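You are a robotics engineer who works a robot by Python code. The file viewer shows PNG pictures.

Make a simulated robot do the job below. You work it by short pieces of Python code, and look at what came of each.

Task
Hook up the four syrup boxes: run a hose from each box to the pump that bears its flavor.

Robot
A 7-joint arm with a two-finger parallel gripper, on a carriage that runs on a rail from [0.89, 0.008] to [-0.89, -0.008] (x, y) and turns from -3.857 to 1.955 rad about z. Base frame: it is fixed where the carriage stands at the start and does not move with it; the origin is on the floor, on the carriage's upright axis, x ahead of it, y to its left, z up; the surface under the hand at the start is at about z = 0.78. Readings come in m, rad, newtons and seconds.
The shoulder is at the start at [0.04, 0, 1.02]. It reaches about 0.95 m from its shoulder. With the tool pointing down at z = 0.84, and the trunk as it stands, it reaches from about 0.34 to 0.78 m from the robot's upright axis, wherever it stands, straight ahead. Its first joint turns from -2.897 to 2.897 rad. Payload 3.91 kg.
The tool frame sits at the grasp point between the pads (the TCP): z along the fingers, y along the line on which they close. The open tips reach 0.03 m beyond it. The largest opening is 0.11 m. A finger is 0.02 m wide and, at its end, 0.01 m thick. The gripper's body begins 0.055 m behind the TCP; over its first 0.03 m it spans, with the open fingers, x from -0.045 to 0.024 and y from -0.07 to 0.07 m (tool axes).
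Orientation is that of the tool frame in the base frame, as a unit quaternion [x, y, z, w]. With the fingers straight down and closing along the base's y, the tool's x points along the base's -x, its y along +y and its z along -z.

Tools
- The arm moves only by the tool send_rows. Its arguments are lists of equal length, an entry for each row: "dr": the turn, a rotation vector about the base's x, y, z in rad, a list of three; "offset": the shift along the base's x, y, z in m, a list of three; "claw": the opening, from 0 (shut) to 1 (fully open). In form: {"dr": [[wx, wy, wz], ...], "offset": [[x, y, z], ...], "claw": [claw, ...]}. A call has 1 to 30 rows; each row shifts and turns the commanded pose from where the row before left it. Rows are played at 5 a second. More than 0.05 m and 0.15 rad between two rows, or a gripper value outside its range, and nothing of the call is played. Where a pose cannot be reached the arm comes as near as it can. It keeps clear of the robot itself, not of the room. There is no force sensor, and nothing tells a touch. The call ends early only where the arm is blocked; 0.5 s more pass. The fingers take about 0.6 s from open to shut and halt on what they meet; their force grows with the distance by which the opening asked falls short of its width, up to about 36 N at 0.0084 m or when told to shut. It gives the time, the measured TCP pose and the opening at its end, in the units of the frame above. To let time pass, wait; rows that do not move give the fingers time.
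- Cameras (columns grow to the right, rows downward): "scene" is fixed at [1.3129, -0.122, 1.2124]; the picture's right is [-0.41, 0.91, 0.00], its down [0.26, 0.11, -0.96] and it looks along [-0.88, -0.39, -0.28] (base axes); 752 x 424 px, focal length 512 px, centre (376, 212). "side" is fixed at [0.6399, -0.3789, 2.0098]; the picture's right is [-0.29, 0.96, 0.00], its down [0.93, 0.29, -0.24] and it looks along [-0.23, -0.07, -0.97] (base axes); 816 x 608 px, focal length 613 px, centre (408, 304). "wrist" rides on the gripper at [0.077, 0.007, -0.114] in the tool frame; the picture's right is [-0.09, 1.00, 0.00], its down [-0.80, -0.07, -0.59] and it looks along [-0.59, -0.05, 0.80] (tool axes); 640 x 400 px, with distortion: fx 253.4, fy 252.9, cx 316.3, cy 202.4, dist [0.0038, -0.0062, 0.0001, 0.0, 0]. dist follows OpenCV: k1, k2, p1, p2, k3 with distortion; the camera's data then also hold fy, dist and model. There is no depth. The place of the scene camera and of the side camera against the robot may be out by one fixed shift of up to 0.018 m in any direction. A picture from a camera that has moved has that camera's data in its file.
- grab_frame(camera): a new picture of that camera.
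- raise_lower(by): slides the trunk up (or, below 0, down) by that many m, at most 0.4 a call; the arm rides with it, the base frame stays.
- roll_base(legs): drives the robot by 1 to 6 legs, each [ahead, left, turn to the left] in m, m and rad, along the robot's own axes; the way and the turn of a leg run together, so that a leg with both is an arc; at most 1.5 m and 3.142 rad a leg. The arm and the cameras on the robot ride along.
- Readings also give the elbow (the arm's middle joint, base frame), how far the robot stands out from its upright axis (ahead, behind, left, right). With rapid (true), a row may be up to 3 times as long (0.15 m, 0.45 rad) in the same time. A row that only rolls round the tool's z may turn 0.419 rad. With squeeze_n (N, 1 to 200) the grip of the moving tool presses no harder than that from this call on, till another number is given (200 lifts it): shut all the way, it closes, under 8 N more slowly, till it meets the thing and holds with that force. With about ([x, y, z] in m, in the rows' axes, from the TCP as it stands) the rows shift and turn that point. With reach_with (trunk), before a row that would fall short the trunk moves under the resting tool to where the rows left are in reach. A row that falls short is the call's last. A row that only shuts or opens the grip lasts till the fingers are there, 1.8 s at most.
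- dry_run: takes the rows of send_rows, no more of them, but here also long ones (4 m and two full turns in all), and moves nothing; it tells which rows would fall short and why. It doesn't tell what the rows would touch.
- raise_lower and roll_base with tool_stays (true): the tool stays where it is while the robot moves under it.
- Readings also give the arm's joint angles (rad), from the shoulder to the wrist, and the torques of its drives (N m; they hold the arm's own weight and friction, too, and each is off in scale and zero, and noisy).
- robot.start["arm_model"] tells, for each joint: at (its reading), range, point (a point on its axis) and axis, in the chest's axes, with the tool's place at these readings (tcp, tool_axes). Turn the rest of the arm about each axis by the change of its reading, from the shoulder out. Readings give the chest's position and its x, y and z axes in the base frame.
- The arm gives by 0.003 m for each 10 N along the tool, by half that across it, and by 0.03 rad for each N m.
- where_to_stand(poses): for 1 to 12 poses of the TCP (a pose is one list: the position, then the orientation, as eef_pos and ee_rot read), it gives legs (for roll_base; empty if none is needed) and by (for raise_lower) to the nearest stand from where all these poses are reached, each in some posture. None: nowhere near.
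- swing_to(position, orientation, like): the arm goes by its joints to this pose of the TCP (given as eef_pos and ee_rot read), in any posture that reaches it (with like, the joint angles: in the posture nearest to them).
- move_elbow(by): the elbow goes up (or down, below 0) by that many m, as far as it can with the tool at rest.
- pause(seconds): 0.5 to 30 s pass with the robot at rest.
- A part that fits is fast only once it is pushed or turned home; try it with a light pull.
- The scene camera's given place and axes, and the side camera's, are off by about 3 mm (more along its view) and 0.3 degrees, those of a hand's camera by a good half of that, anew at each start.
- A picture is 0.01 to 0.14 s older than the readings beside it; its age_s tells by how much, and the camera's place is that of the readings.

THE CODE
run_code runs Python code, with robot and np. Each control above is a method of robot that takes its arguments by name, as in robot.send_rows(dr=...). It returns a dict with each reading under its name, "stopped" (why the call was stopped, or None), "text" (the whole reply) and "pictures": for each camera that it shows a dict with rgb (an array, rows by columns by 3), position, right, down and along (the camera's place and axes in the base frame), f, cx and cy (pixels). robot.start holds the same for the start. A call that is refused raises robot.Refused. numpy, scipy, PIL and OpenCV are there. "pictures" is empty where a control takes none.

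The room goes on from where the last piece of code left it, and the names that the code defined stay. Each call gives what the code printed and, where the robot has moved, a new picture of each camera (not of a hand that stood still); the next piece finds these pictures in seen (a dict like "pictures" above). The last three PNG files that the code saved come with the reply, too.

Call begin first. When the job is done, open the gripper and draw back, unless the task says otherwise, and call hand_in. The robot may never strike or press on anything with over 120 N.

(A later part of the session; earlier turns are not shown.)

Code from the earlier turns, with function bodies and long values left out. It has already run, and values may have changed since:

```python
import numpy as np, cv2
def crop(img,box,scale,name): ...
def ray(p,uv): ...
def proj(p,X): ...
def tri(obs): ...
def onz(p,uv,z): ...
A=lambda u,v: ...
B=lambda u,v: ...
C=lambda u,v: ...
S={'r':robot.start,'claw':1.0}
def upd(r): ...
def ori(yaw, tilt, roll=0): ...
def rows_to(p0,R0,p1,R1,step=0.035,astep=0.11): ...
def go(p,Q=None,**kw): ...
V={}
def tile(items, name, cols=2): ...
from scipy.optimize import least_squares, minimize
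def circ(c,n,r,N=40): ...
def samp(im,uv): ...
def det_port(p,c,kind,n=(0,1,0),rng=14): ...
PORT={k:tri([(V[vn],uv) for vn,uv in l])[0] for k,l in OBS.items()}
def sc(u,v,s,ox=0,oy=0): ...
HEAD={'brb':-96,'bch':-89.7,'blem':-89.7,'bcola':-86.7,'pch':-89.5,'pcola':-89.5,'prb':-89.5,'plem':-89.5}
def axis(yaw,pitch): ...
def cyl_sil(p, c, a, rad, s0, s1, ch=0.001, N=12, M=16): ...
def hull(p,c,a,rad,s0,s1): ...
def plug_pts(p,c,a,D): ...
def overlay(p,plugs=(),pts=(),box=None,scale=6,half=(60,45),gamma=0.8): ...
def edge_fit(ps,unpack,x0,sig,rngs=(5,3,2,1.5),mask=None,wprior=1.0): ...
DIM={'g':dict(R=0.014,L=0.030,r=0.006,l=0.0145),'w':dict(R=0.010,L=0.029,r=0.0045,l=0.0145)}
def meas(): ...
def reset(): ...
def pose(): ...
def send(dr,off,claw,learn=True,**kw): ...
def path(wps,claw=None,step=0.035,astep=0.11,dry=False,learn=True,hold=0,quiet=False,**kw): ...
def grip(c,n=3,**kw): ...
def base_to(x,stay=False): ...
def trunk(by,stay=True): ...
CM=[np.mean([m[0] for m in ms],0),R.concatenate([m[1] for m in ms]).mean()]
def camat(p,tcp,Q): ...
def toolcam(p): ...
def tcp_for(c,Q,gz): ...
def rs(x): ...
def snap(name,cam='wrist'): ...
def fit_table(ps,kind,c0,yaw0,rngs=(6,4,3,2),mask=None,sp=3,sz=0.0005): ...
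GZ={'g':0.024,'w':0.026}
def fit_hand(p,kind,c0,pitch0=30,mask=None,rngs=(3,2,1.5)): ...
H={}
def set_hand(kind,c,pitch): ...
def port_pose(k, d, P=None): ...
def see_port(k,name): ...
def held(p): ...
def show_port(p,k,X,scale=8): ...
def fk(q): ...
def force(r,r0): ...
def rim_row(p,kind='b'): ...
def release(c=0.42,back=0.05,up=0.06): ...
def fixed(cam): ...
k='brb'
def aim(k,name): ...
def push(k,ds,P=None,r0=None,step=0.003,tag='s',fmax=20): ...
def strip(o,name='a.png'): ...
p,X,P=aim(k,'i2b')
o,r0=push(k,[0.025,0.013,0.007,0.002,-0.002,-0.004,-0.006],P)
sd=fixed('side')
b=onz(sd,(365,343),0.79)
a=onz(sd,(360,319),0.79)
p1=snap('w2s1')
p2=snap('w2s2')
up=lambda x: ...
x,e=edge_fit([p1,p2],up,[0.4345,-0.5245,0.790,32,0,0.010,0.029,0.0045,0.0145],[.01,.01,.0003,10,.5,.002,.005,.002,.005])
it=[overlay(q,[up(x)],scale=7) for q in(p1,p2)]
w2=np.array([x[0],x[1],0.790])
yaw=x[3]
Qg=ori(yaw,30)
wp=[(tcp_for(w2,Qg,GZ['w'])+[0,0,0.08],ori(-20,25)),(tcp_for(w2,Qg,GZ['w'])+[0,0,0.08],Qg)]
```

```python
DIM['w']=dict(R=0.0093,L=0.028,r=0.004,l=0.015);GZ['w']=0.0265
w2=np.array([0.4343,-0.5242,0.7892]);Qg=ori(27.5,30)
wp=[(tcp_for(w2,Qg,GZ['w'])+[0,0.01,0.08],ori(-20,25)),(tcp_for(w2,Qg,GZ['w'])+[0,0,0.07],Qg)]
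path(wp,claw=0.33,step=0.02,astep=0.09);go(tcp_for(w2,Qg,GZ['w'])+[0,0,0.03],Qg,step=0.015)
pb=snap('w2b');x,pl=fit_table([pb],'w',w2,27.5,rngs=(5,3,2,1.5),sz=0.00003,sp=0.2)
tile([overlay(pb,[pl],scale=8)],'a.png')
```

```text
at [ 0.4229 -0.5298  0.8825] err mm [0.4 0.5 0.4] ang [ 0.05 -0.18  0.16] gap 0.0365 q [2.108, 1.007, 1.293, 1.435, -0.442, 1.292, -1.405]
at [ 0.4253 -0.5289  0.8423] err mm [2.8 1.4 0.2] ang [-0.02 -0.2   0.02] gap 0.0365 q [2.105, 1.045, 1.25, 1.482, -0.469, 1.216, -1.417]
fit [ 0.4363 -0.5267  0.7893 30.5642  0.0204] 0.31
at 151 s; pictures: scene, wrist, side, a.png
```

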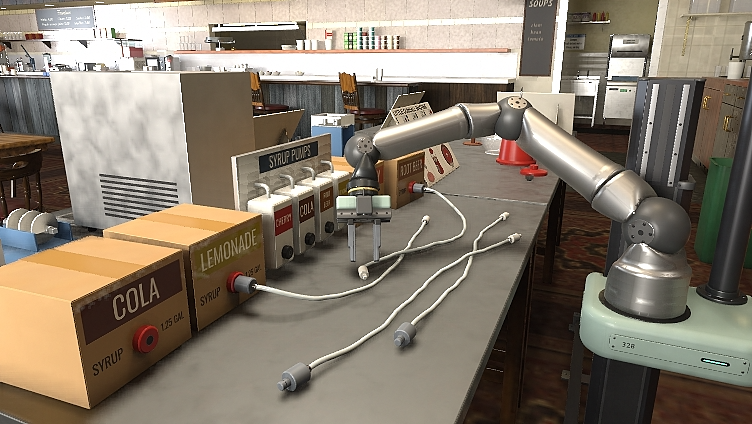

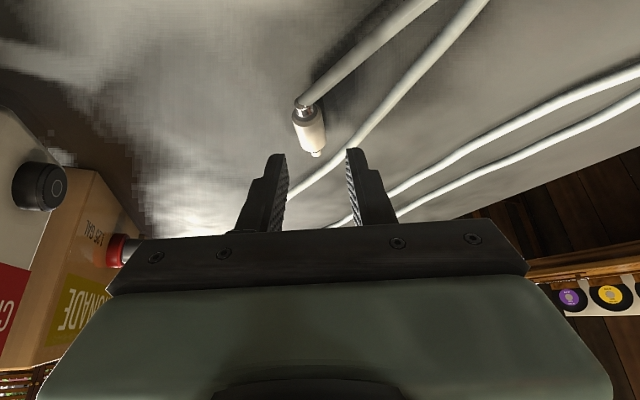

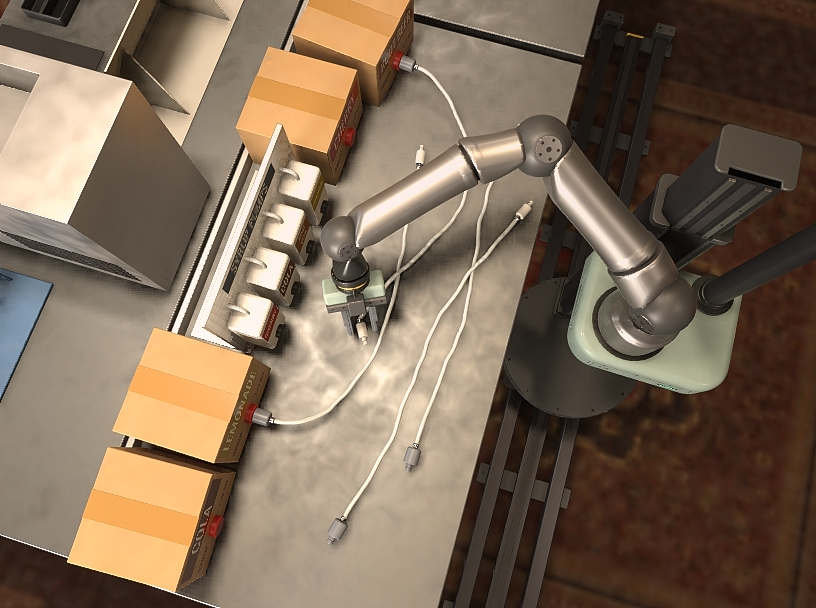

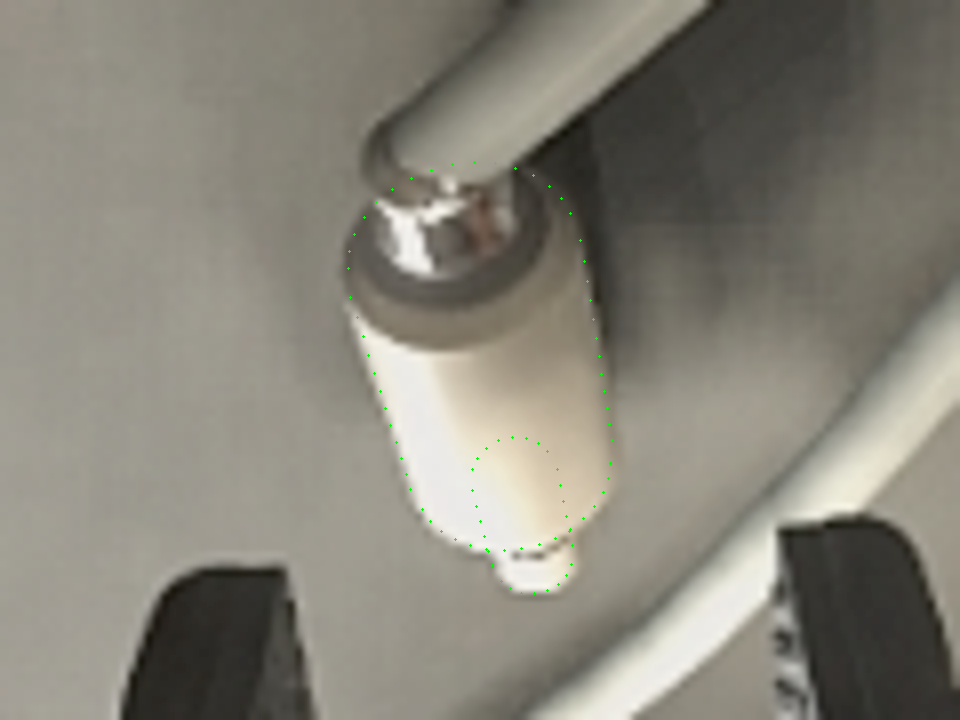

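```python
def elbow(by):
    r=upd(robot.move_elbow(by=by));print('elbow',r['elbow'],r['joint angles'],r['eef_pos']);reset();return r
elbow(0.1)
go(tcp_for(w2,Qg,GZ['w'])+[0,0,0.03],ori(29.5,30))
pb=snap('w2b');x,pl=fit_table([pb],'w',pl[0],30,rngs=(5,3,2,1.5),sz=0.00003,sp=0.2)
t,Q=pose();c=np.array([x[0],x[1],0.7892])+(t-pb['tcp']);Qg=ori(29.5,30)
go(tcp_for(c,Qg,GZ['w']),Qg,step=0.008,learn=False);ra=S['r']
pc=snap('w2c');h=fit_hand(pc,'w',[0,0,0.0265],rngs=(5,3,2,1.5))
grip(0.0,n=5);pd=snap('w2d');h2=fit_hand(pd,'w',[h[0][0],0,h[0][2]])
t,Q=pose();go(t+[0,0,0.04],Q,step=0.01);pe=snap('w2e');h3=fit_hand(pe,'w',h2[0])
tile([overlay(toolcam(q),[hh],half=(35,40),scale=8) for q,hh in((pc,h),(pd,h2),(pe,h3))],'a.png',cols=3)
```

```text
elbow [0.2356, -0.2641, 1.1737] [1.635, 0.674, 0.333, 1.482, 0.326, 1.178, -1.99] [0.4242, -0.5294, 0.8425]
at [ 0.4238 -0.5307  0.8406] err mm [ 1.3 -0.4 -1.5] ang [-0.23  0.34  0.09] gap 0.0365 q [1.632, 0.684, 0.335, 1.464, 0.305, 1.197, -2.005]
fit [ 0.4366 -0.5264  0.7893 30.926   0.0193] 0.26
at [ 0.4244 -0.5322  0.8122] err mm [-0.3  1.3 -0.2] ang [ 0.04 -0.22  0.14] gap 0.0365 q [1.632, 0.73, 0.333, 1.473, 0.307, 1.15, -2.03]
hand [ 0.0009 -0.0005  0.0253 30.5205  1.5729] 0.32
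gap 0.017 at [0.4245, -0.5323, 0.8121]
hand [ 0.002   0.0002  0.0227 30.6043  0.0052] 0.3
at [ 0.4234 -0.5324  0.854 ] err mm [-1.3  1.1  1.6] ang [ 0.   -0.08  0.12] gap 0.017 q [1.634, 0.679, 0.337, 1.438, 0.311, 1.23, -1.998]
hand [ 0.0021  0.0002  0.0226 30.5643  0.1797] 0.32
at 158 s; pictures: scene, wrist, side, a.png
```

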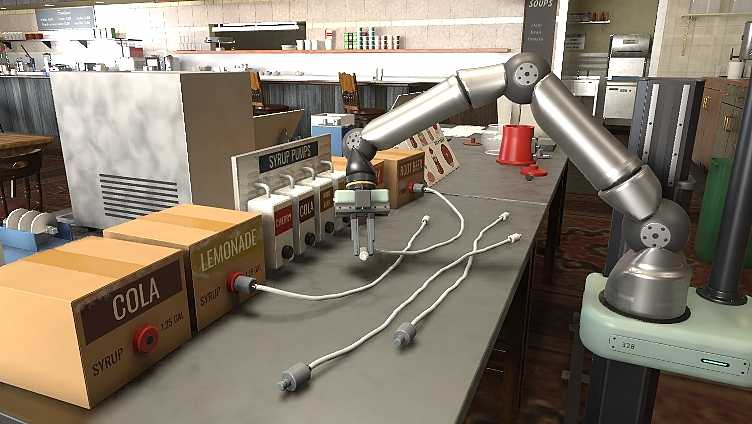

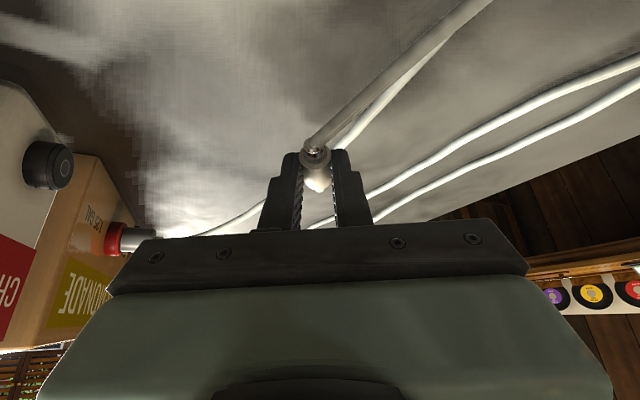

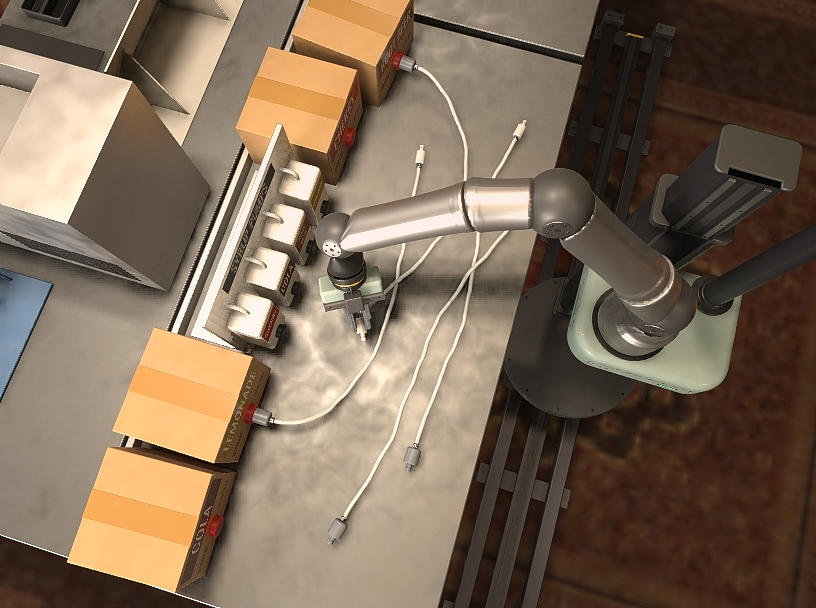

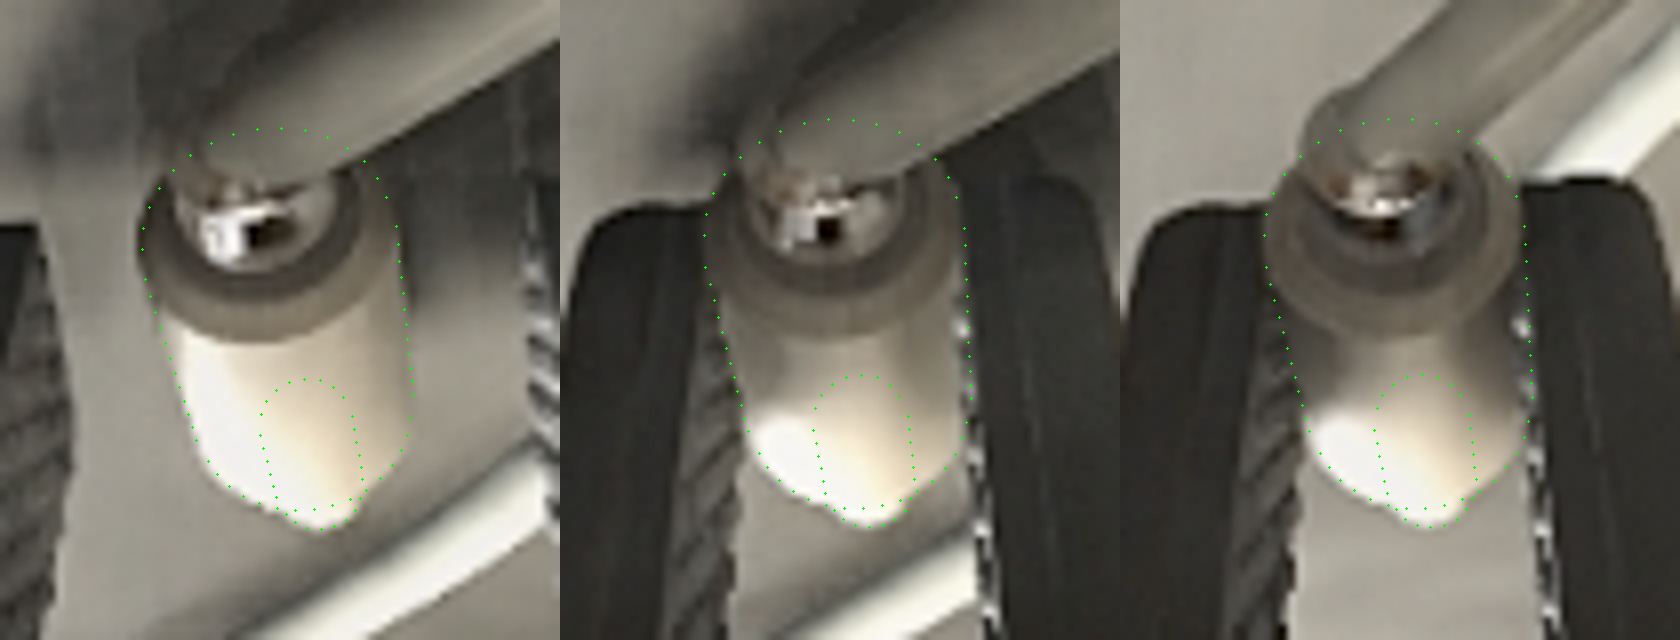

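```python
def hand_from(h,drop):
    # slide the fitted centre along its view ray until it is `drop` below the TCP at the 30 deg grasp
    o=CM[0];d=h[0]-o;n=np.array([0.5,0,np.sqrt(.75)]);return o+d*(drop-o@n)/(d@n)
c=hand_from(h3,0.8122-0.7893);print(c)
set_hand('w',c,30.3)
k='prb';pp,Qp=port_pose(k,0.05)
wp=[(np.array([0.38,-0.53,0.875]),ori(-30,30)),(np.array([0.32,-0.55,0.87]),ori(-80,30)),(pp,Qp)]
print(path(wp,dry=True));path(wp,step=0.015,astep=0.08);go(pp,Qp)
p,X,P=aim(k,'i3a')
tile([show_port(p,k,X)],'a.png')
```

```text
[0.     0.0001 0.0264]
every row is in reach
at [ 0.3085 -0.5887  0.8525] err mm [-1.3  0.7 -0.1] ang [-0.29 -0.15 -0.12] gap 0.017 q [1.108, 0.452, -0.412, 1.843, 0.325, 0.361, -0.145]
at [ 0.309  -0.589   0.8526] err mm [-0.8  0.4  0. ] ang [ 0.3   0.13 -0.03] gap 0.017 q [1.103, 0.456, -0.417, 1.836, 0.319, 0.374, -0.14]
port seen [ 0.3115 -0.6667  0.8289] diff mm [ 1.   0.  -0.9] score 0.19
at 164 s; pictures: scene, wrist, side, a.png
```

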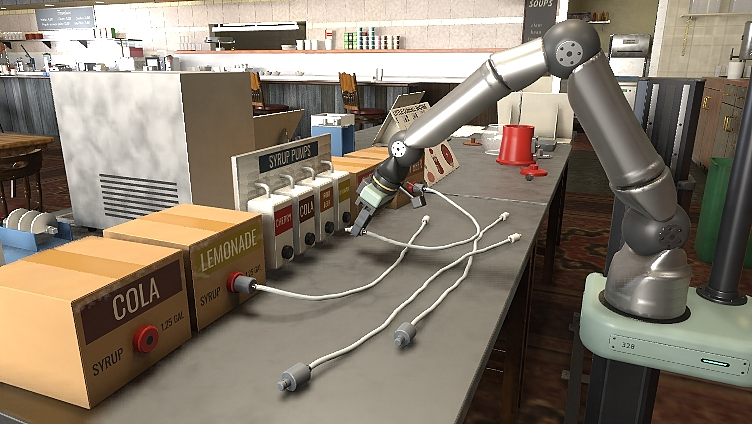

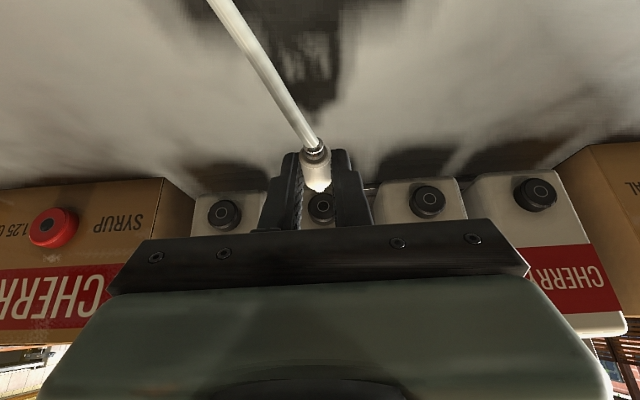

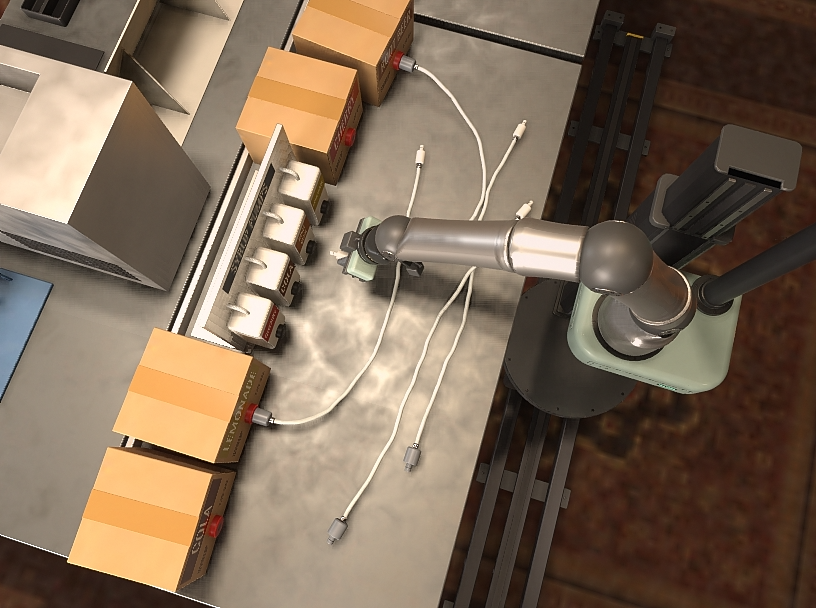

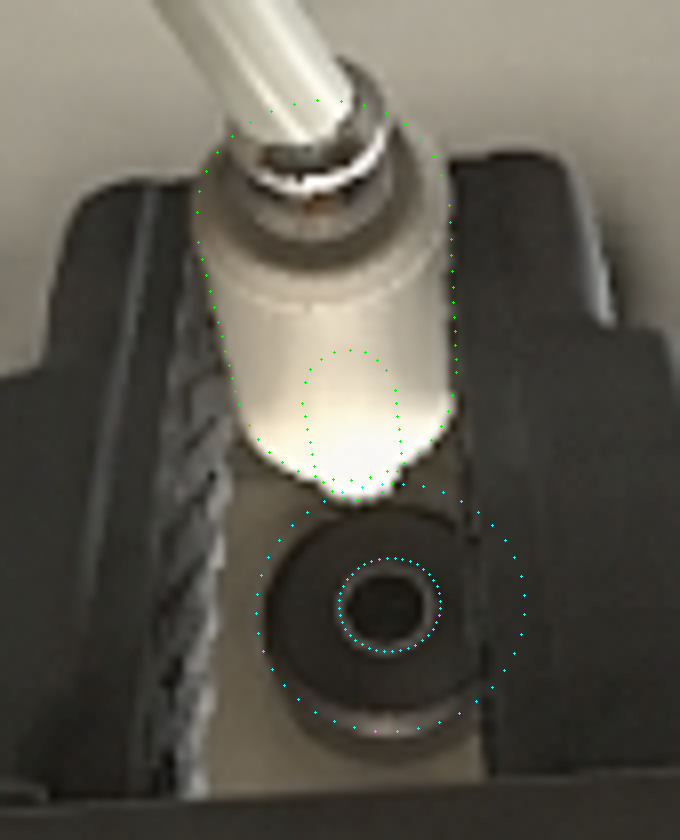

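```python
def det_port(p,c,kind,n=(0,1,0),rng=14):
    im=np.asarray(p['rgb']).astype(float);c2=proj(p,c)
    if kind=='b':
        f=(im[...,0]-im[...,1])/(im[...,0]+im[...,1]+20)
        ri=proj(p,circ(c,n,0.005));ro=proj(p,circ(c,n,0.0085));ri2=proj(p,circ(c,n,0.0061));ro2=proj(p,circ(c,n,0.0074))
        sc=lambda d:(samp(f,ro+d)+samp(f,ro2+d)-samp(f,ri+d)-samp(f,ri2+d)).mean(-1)/2
    else:
        f=np.log(im.mean(2)+10)
        rr=proj(p,circ(c,n,0.0047));ri=proj(p,circ(c,n,0.003));ro=proj(p,circ(c,n,0.0065))
        sc=lambda d:(samp(f,rr+d)-np.maximum(samp(f,ri+d),samp(f,ro+d))).mean(-1)
    g=np.arange(-rng,rng+.1,0.5);D=np.stack(np.meshgrid(g,g),-1).reshape(-1,1,2)
    v=sc(D);d=D[np.argmax(v),0]
    o=minimize(lambda d:-sc(d),d,method='Nelder-Mead',options={'initial_simplex':d+np.array([[0,0],[.4,0],[0,.4]]),'xatol':.02})
    return c2+o.x,-o.fun,o.x
def rim_row(p,kind=None):
    im=np.asarray(p['rgb']).astype(float)[190:227,318:323].mean(1)
    if H['kind']=='g':
        f=im[:,0]-1.6*im[:,1];j0=np.argmax(f);th=(f[j0]+f[-3:].mean())/2
        j=j0+np.argmax(f[j0:]<th);return 190+j-1+(f[j-1]-th)/(f[j-1]-f[j])
    f=im.mean(1);bg=np.median(f[-6:]);th=0.7*bg;j=np.nonzero(f[:-3]<th)[0].max();return 190+j+(th-f[j])/(f[j+1]-f[j])
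def push(k,ds,P=None,r0=None,step=0.003,tag='s',fmax=20):
    out=[];a=axis(HEAD[k],0)
    for d in ds:
        pp,Qp=port_pose(k,d,P);r=go(pp,Qp,step=step,learn=False,quiet=True)
        if r0 is None:r0=r
        p=snap(f'{tag}{d}');out.append(p);F=force(r,r0)
        e=(p['mtcp']-pp)*1000
        try:rr=round(rim_row(p),2)
        except Exception:rr=None
        print(f'd={d*1000:.1f} err',e.round(1),'ang',np.degrees((p['mQ']*Qp.inv()).as_rotvec()).round(2),'F',F.round(1),'push %.1f'%(F@a),'gap',r['finger_gap'],'rim',rr)
        if abs(F@a)>fmax:print('force limit');break
    return out,r0
p,X,P=aim(k,'i3b')
o0,_=push(k,[0.035],P,step=0.006)
o,r0=push(k,[0.025,0.017,0.012,0.007],P,fmax=12);strip(o0+o)
```

```text
port seen [ 0.311  -0.6667  0.8294] diff mm [ 0.4  0.  -0.4] score 0.5
d=35.0 err [-0.2 -1.2 -1.1] ang [ 0.22  0.05 -0.01] F [0. 0. 0.] push 0.0 gap 0.017 rim 220.37
d=25.0 err [-0.8 -0.  -0.4] ang [ 0.22  0.05 -0.01] F [0. 0. 0.] push 0.0 gap 0.017 rim 216.9
d=17.0 err [ 1.1 -0.8 -1.9] ang [ 0.22  0.05 -0.01] F [-0.4  1.   1.2] push -1.0 gap 0.017 rim 214.34
d=12.0 err [-0.5 -0.  -0.9] ang [ 0.48  0.11 -0.11] F [-0.1 -7.  -1.9] push 7.0 gap 0.017 rim 213.31
d=7.0 err [-0.8  1.1 -0.3] ang [ 0.22  0.05 -0.01] F [-0.8 -2.9 -0.8] push 2.9 gap 0.017 rim 209.7
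at 169 s; pictures: scene, wrist, side, a.png
```

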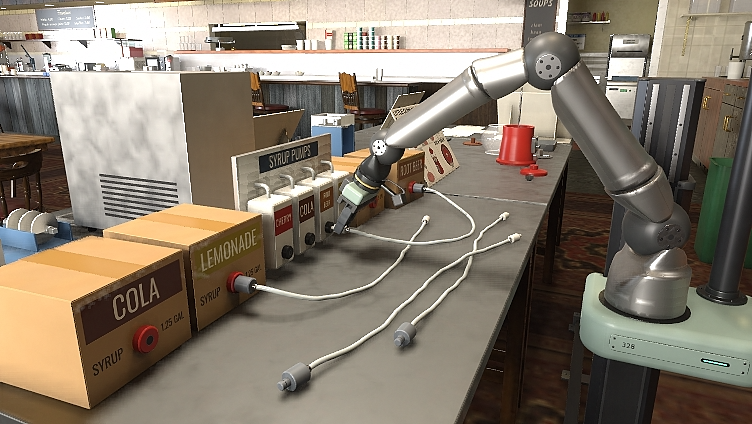

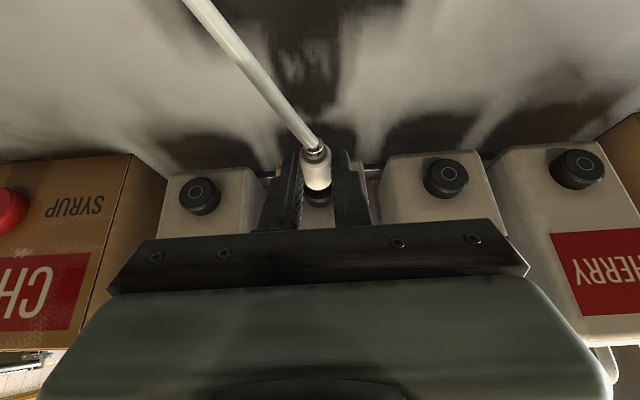

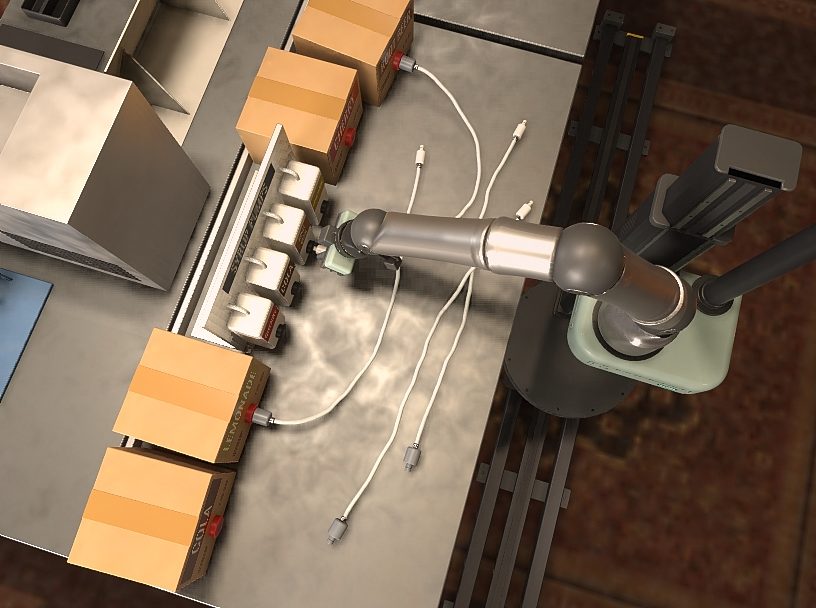

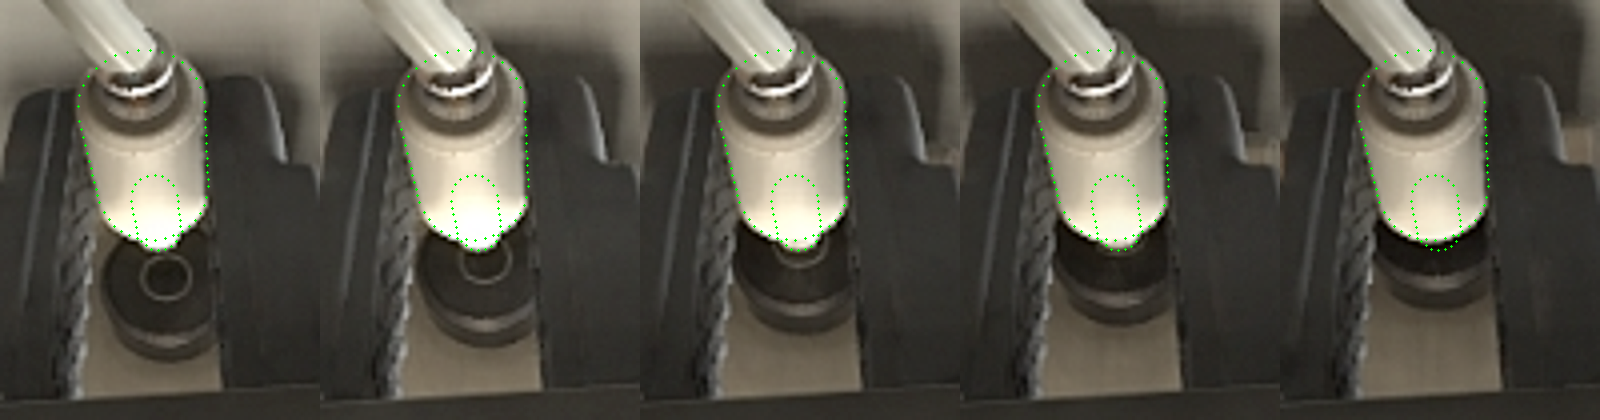

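```python
o,_=push(k,[0.003,0.0,-0.002,-0.004,-0.006],P,r0=r0,fmax=17);strip(o)
```

```text
d=3.0 err [-0.3  2.3  1.3] ang [ 0.54  0.05 -0.01] F [-1.2 -9.8 -2.4] push 9.8 gap 0.017 rim 209.83
d=0.0 err [0.7 1.5 1.1] ang [0.56 0.07 0.07] F [-1.5 -8.8 -1.2] push 8.8 gap 0.017 rim 209.6
d=-2.0 err [0.8 2.  1.5] ang [0.56 0.07 0.07] F [-1.8 -6.6  0.4] push 6.5 gap 0.017 rim 208.42
d=-4.0 err [0.8 3.9 1.5] ang [0.46 0.01 0.17] F [ -1.8 -14.1  -1. ] push 14.1 gap 0.017 rim 208.49
d=-6.0 err [0.6 5.5 1.6] ang [ 0.89 -0.06  0.19] F [ -2.8 -16.1  -1.7] push 16.1 gap 0.0172 rim 208.64
at 171 s; pictures: scene, wrist, side, a.png
```

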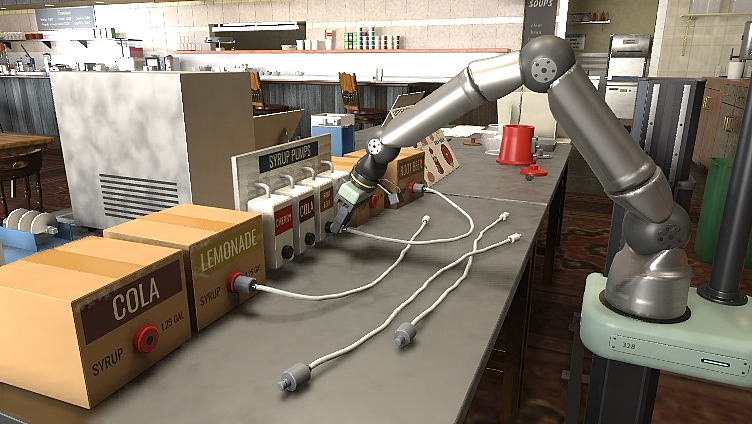

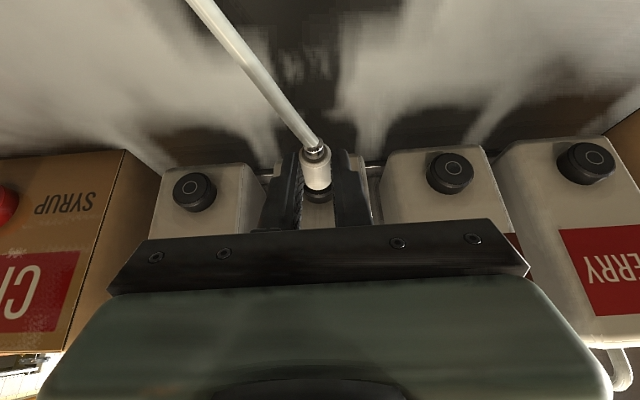

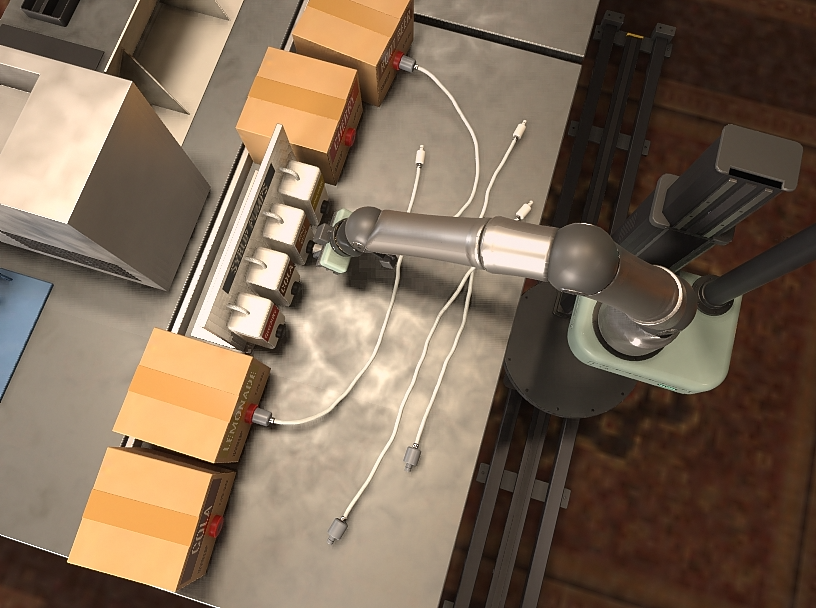

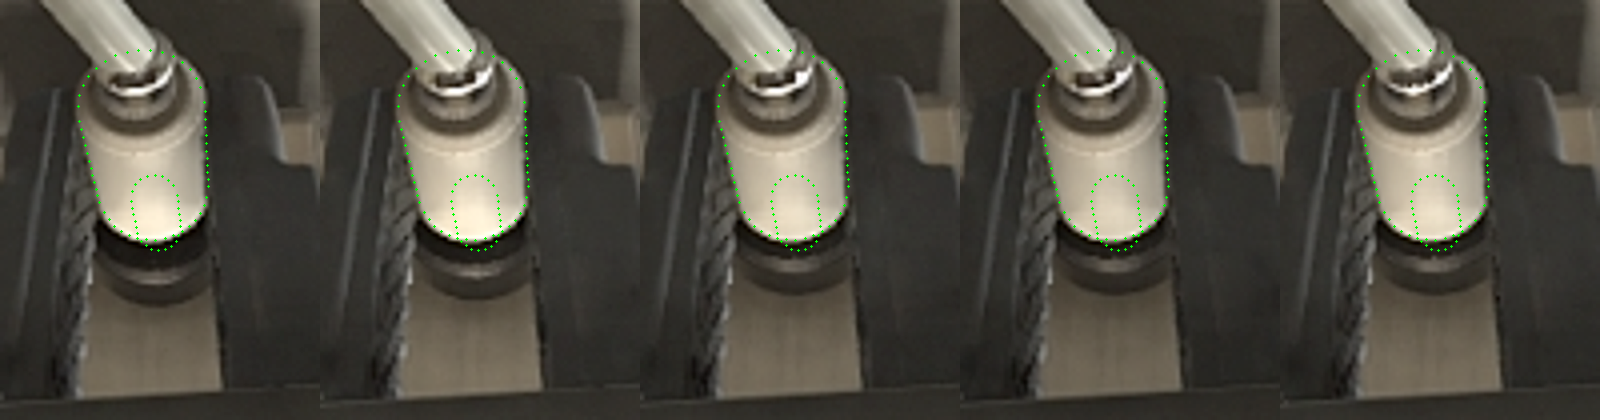

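```python
o,_=push(k,[0.0,0.0035],P,r0=r0,tag='t');strip(o)
```

```text
d=0.0 err [ 0.8 -0.5  1.2] ang [0.3  0.01 0.17] F [-2.4  1.9  1.2] push -2.0 gap 0.0173 rim 208.35
d=3.5 err [-0.1 -3.1  0.3] ang [-0.13 -0.07  0.19] F [-3.2  8.6  0.9] push -8.6 gap 0.0173 rim 208.41
at 173 s; pictures: scene, wrist, side, a.png
```

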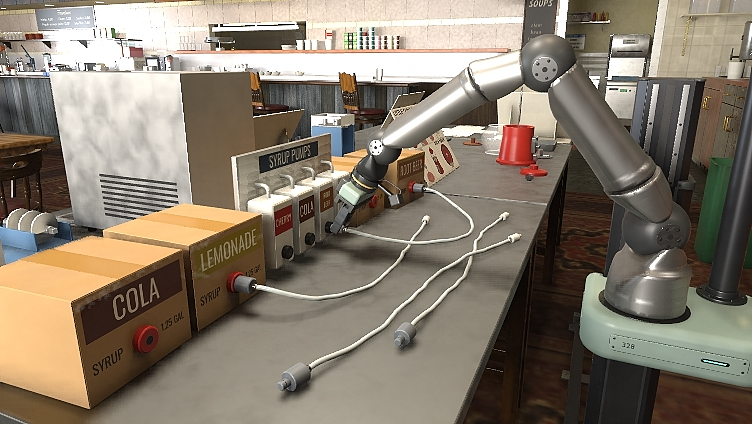

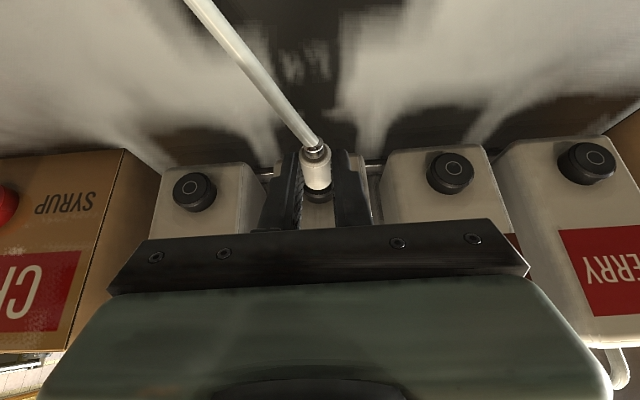

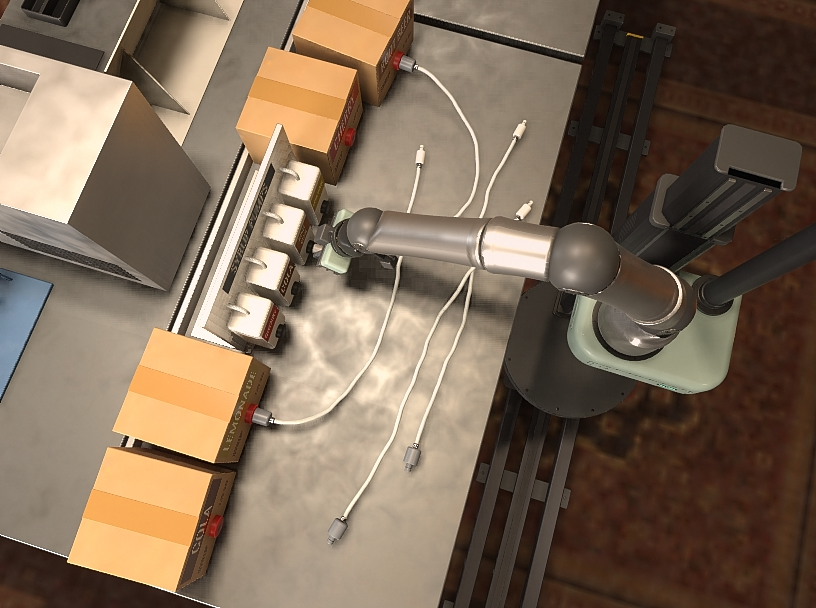

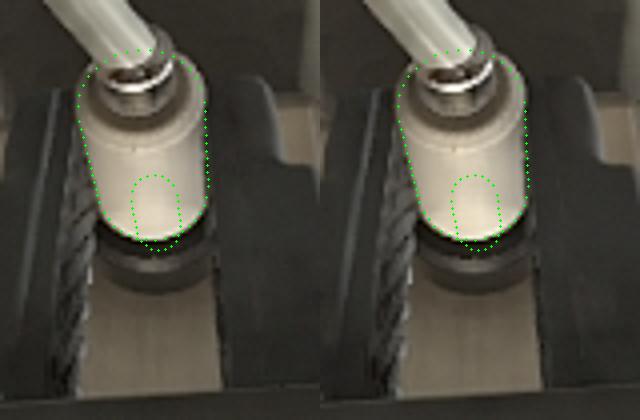

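```python
o,_=push(k,[-0.003,-0.0005],P,r0=r0,tag='t')
release(c=0.33);snap('rel3')
sd=fixed('side');w1=onz(sd,(420,156),0.789);a=onz(sd,(419,165),0.789);b=onz(sd,(421,145),0.789);yaw=np.degrees(np.arctan2(*(b-a)[1::-1]));print(w1,yaw)
def hover(c,yaw,kind,name,via=None,claw=None,h0=0.09):
    Qg=ori(yaw,30);t=tcp_for(c,Qg,GZ[kind])
    wp=(via or [])+[(t+[0,0,h0],Qg)]
    d=path(wp+[(t,Qg)],dry=True);print(d)
    if 'every row' not in d:raise RuntimeError
    path(wp,claw=claw or {'w':0.33,'g':0.42}[kind],step=0.025,astep=0.1)
    pa=snap(name+'a');x,pl=fit_table([pa],kind,c,yaw,rngs=(9,6,4,3,2,1.5),sz=0.00003,sp=0.2)
    return x,pl,pa
x,pl,pa=hover(w1,yaw,'w','w1',via=[(np.array([0.2,-0.53,0.94]),ori(-110,30))],h0=0.06)
tile([overlay(pa,[pl],scale=7),overlay(V['rel3'],pts=[PORT['prb']],scale=7)],'a.png')
```

```text
d=-3.0 err [-0.1  3.1  0.6] ang [ 0.46 -0.03  0.01] F [ -2.1 -10.   -1.8] push 9.9 gap 0.0173 rim 208.38
d=-0.5 err [-0.1  0.6  0.6] ang [ 0.38  0.05 -0.01] F [-2.6 -0.5  0.6] push 0.5 gap 0.0173 rim 208.23
gap 0.0364 at [0.3092, -0.6408, 0.8521]
at [ 0.3096 -0.5917  0.912 ] err mm [-0.6 -1.6 -0.2] ang [ 0.3  -0.03  0.01] gap 0.0364 q [1.054, 0.387, -0.48, 1.759, 0.251, 0.52, -0.082]
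[ 0.0335 -0.5245  0.789 ] -168.3832899170199
every row is in reach
at [ 0.0463 -0.5241  0.8725] err mm [-0.1 -2.3  0.6] ang [-0.26 -0.45  0.11] gap 0.0364 q [1.028, 0.679, -1.038, 1.74, 0.188, 0.738, 0.948]
fit [   0.0375   -0.525     0.7893 -170.1088    0.013 ] 0.24
at 181 s; pictures: scene, wrist, side, a.png
```

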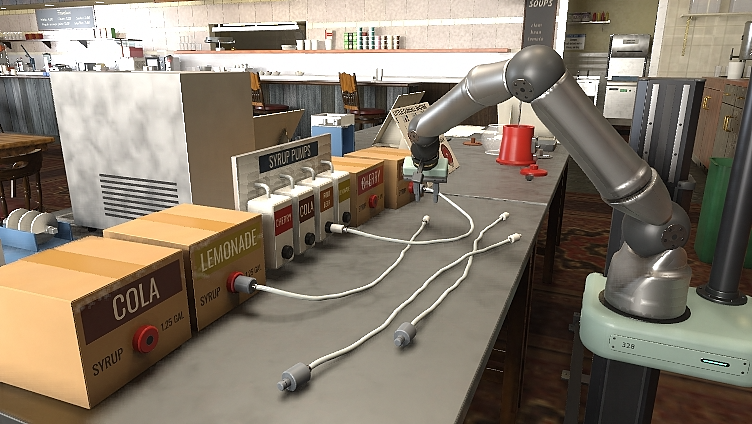

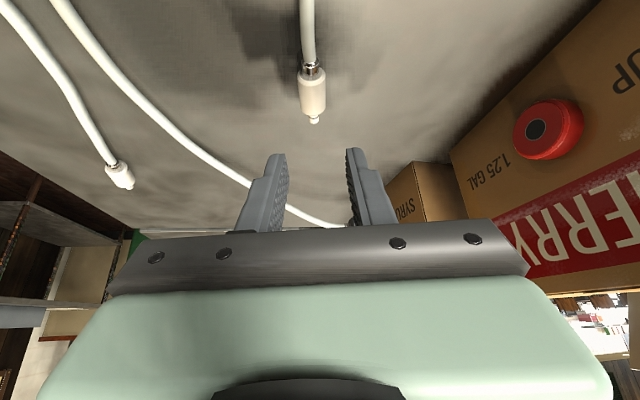

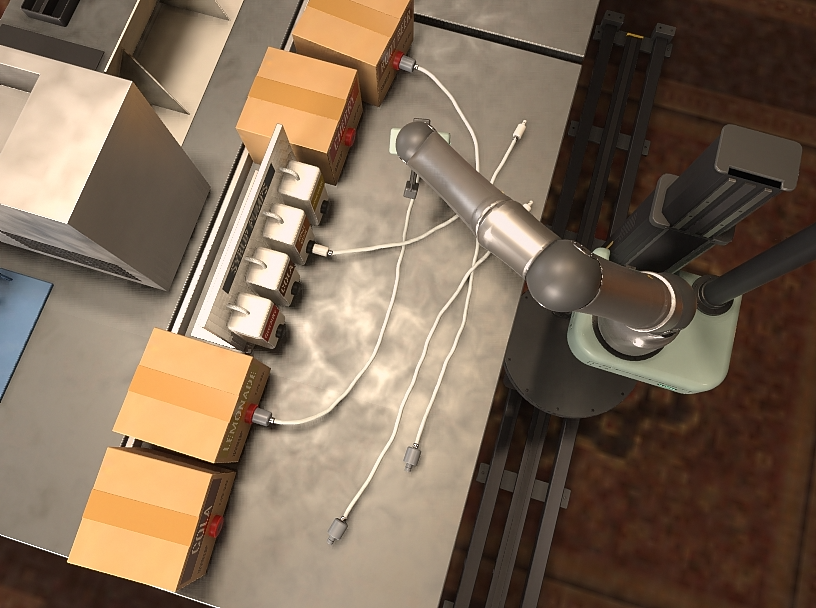

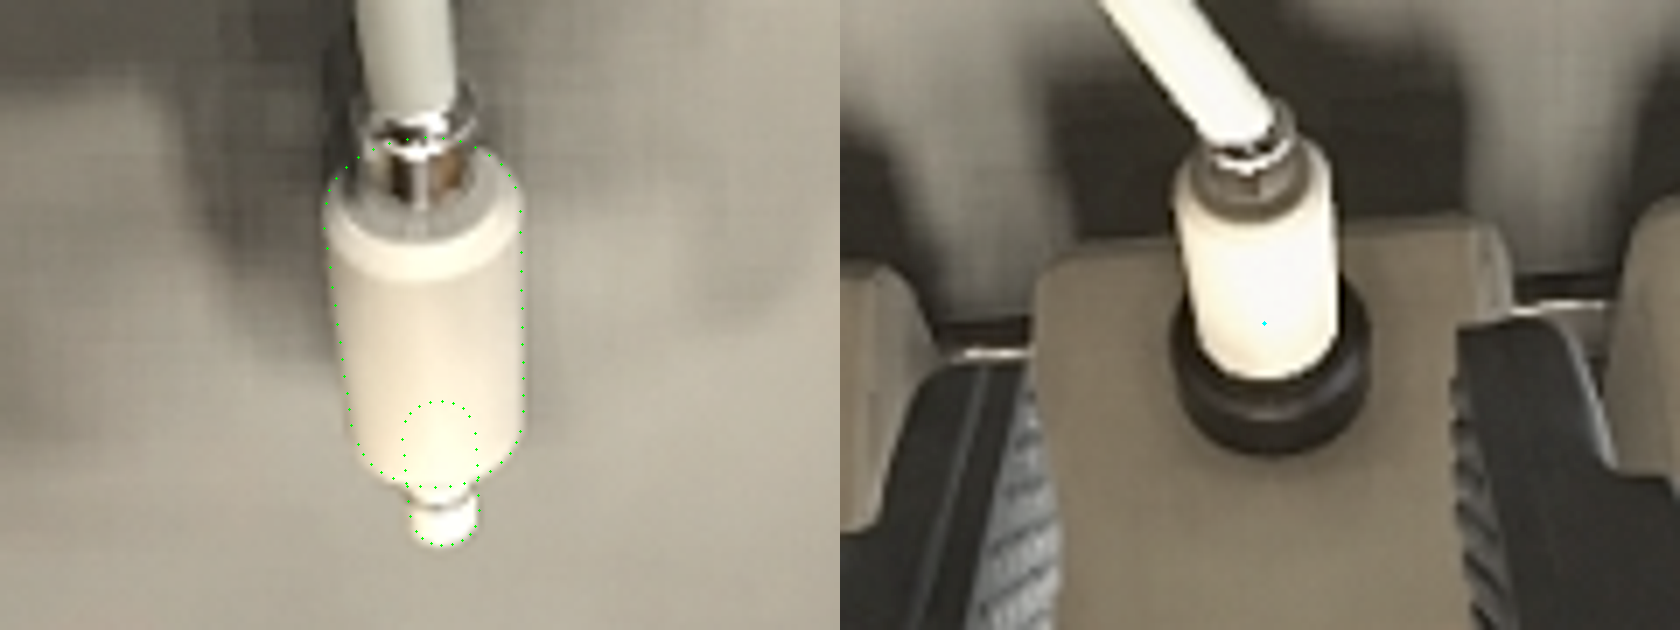

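```python
def pick(x,kind,name,lift=0.035):
    z=0.7892 if kind=='w' else 0.794
    c=np.array([x[0],x[1],z]);Qg=ori(x[3],30)
    go(tcp_for(c,Qg,GZ[kind])+[0,0,0.025],Qg,step=0.012)
    pb=snap(name+'b');x,pl=fit_table([pb],kind,c,x[3],rngs=(5,3,2,1.5),sz=0.00003,sp=0.2)
    t,Q=pose();d=t-pb['tcp'];c=np.array([x[0],x[1],z])+d;Qg=ori(x[3],30)
    go(tcp_for(c,Qg,GZ[kind]),Qg,step=0.008,learn=False)
    pc=snap(name+'c');h=fit_hand(pc,kind,[0,0,GZ[kind]],rngs=(5,3,2,1.5))
    if abs(h[0][1])>0.004:raise RuntimeError('off centre')
    grip(0.0,n=5);pd=snap(name+'d')
    t,Q=pose();go(t+[0,0,lift],Q,step=0.01);pe=snap(name+'e');h3=fit_hand(pe,kind,[h[0][0],0,h[0][2]])
    c=hand_from(h3,GZ[kind]*np.sqrt(.75));print('in hand',c)
    set_hand(kind,c,30)
    tile([overlay(pb,[pl],half=(35,40),scale=6)]+[overlay(toolcam(q),[(c,np.array([-np.sqrt(.75),0,.5]),DIM[kind])],half=(35,40),scale=6) for q in(pc,pd,pe)],'a.png',cols=4)
pick(x,'w','w1')
```

```text
at [ 0.0473 -0.523   0.8372] err mm [-3.3 -0.2  0.1] ang [ 0.3  -0.2   0.01] gap 0.0364 q [1.035, 0.74, -1.014, 1.761, 0.218, 0.698, 0.984]
fit [   0.0373   -0.5255    0.7893 -170.4749    0.009 ] 0.28
at [ 0.0491 -0.5233  0.8114] err mm [-2.3 -0.3 -0.6] ang [-0.2  -0.35 -0.19] gap 0.0364 q [1.051, 0.773, -0.984, 1.785, 0.248, 0.646, 0.995]
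hand [-0.0012  0.0008  0.0274 28.9594 -0.2276] 0.42
gap 0.0174 at [0.0492, -0.5233, 0.8113]
at [ 0.0508 -0.524   0.8478] err mm [-0.6 -1.   0.8] ang [-0.2  -0.35 -0.19] gap 0.0174 q [1.023, 0.726, -1.03, 1.756, 0.215, 0.717, 0.991]
hand [-0.0013  0.0003  0.0264 30.6999 -0.3267] 0.43
in hand [-0.002   0.0003  0.0277]
at 186 s; pictures: scene, wrist, side, a.png
```

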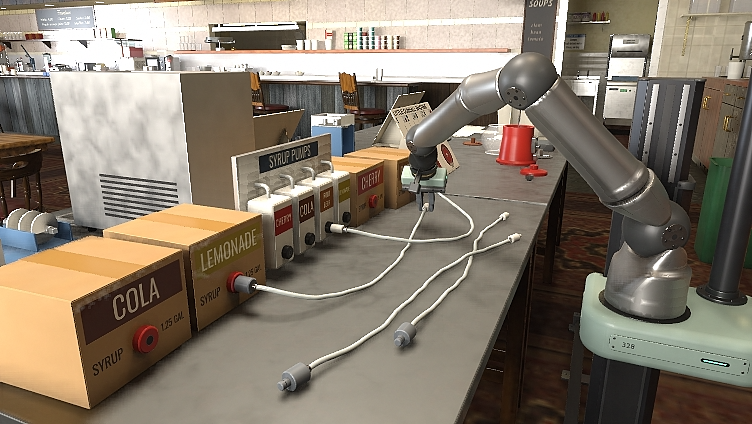

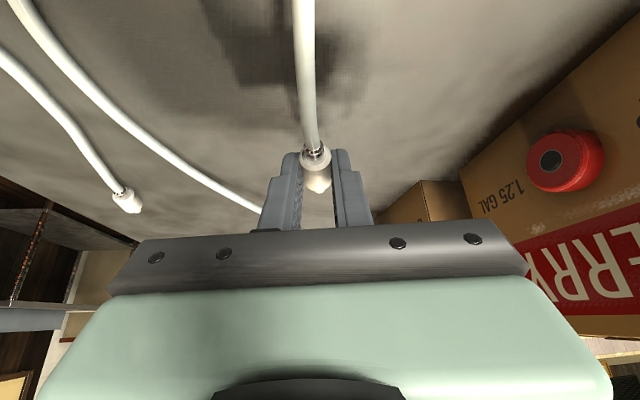

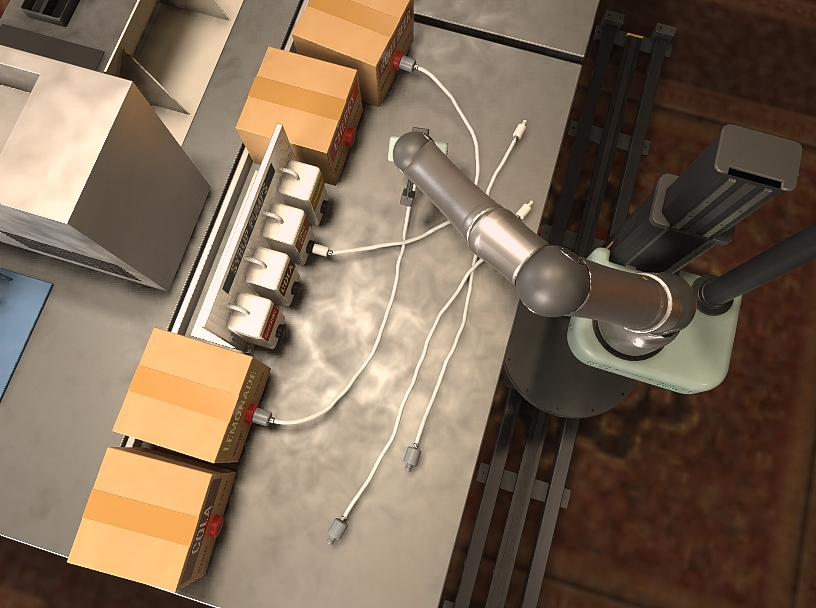

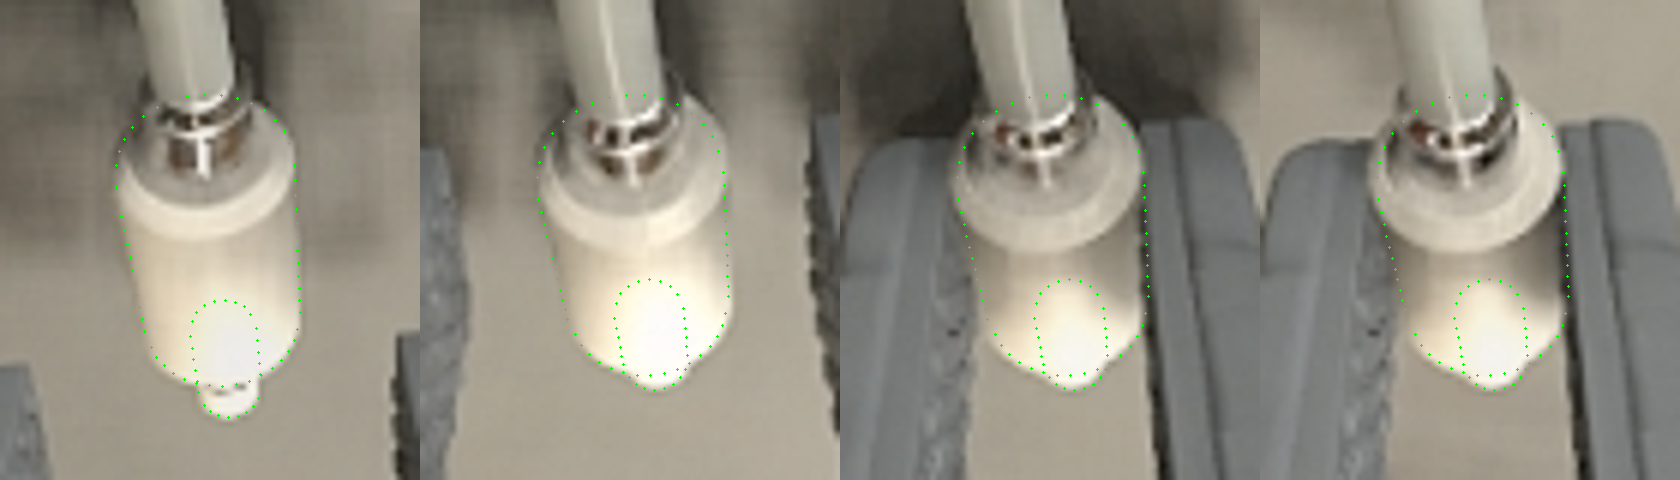

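```python
H['c'][1]=-0.0002
k='plem';pp,Qp=port_pose(k,0.05)
wp=[(np.array([0.13,-0.56,0.855]),ori(-130,30)),(np.array([0.20,-0.575,0.855]),ori(-95,30)),(pp,Qp)]
print(path(wp,dry=True));path(wp,step=0.012,astep=0.07);go(pp,Qp)
p,X,P=aim(k,'i4a')
o0,_=push(k,[0.035],P,step=0.006)
o1,r0=push(k,[0.025],P)
p,X,P2=aim(k,'i4b');print(P,P2)
tile([show_port(V['i4a'],k,X),show_port(p,k,X)],'a.png')
```

```text
every row is in reach
at [ 0.2203 -0.5904  0.8513] err mm [ 0.4 -2.5 -1.6] ang [ 0.08 -0.15 -0.12] gap 0.0174 q [1.491, 0.424, -0.155, 1.845, 0.264, 0.367, -0.276]
at [ 0.2203 -0.5903  0.8513] err mm [ 0.4 -2.4 -1.6] ang [ 0.08 -0.15 -0.12] gap 0.0174 q [1.491, 0.424, -0.155, 1.845, 0.264, 0.368, -0.276]
port seen [ 0.22   -0.6675  0.8294] diff mm [-0.4 -0.  -0.6] score 0.44
d=35.0 err [ 1.6 -0.7 -1.2] ang [ 0.08 -0.15 -0.12] F [0. 0. 0.] push 0.0 gap 0.0174 rim 221.18
d=25.0 err [ 1.2 -0.9 -0.1] ang [ 0.08 -0.15 -0.12] F [0. 0. 0.] push 0.0 gap 0.0175 rim 218.51
port seen [ 0.2203 -0.6675  0.8297] diff mm [-0.1 -0.  -0.2] score 0.34
[ 0.2196 -0.6663  0.8297] [ 0.2198 -0.6673  0.8298]
at 193 s; pictures: scene, wrist, side, a.png
```

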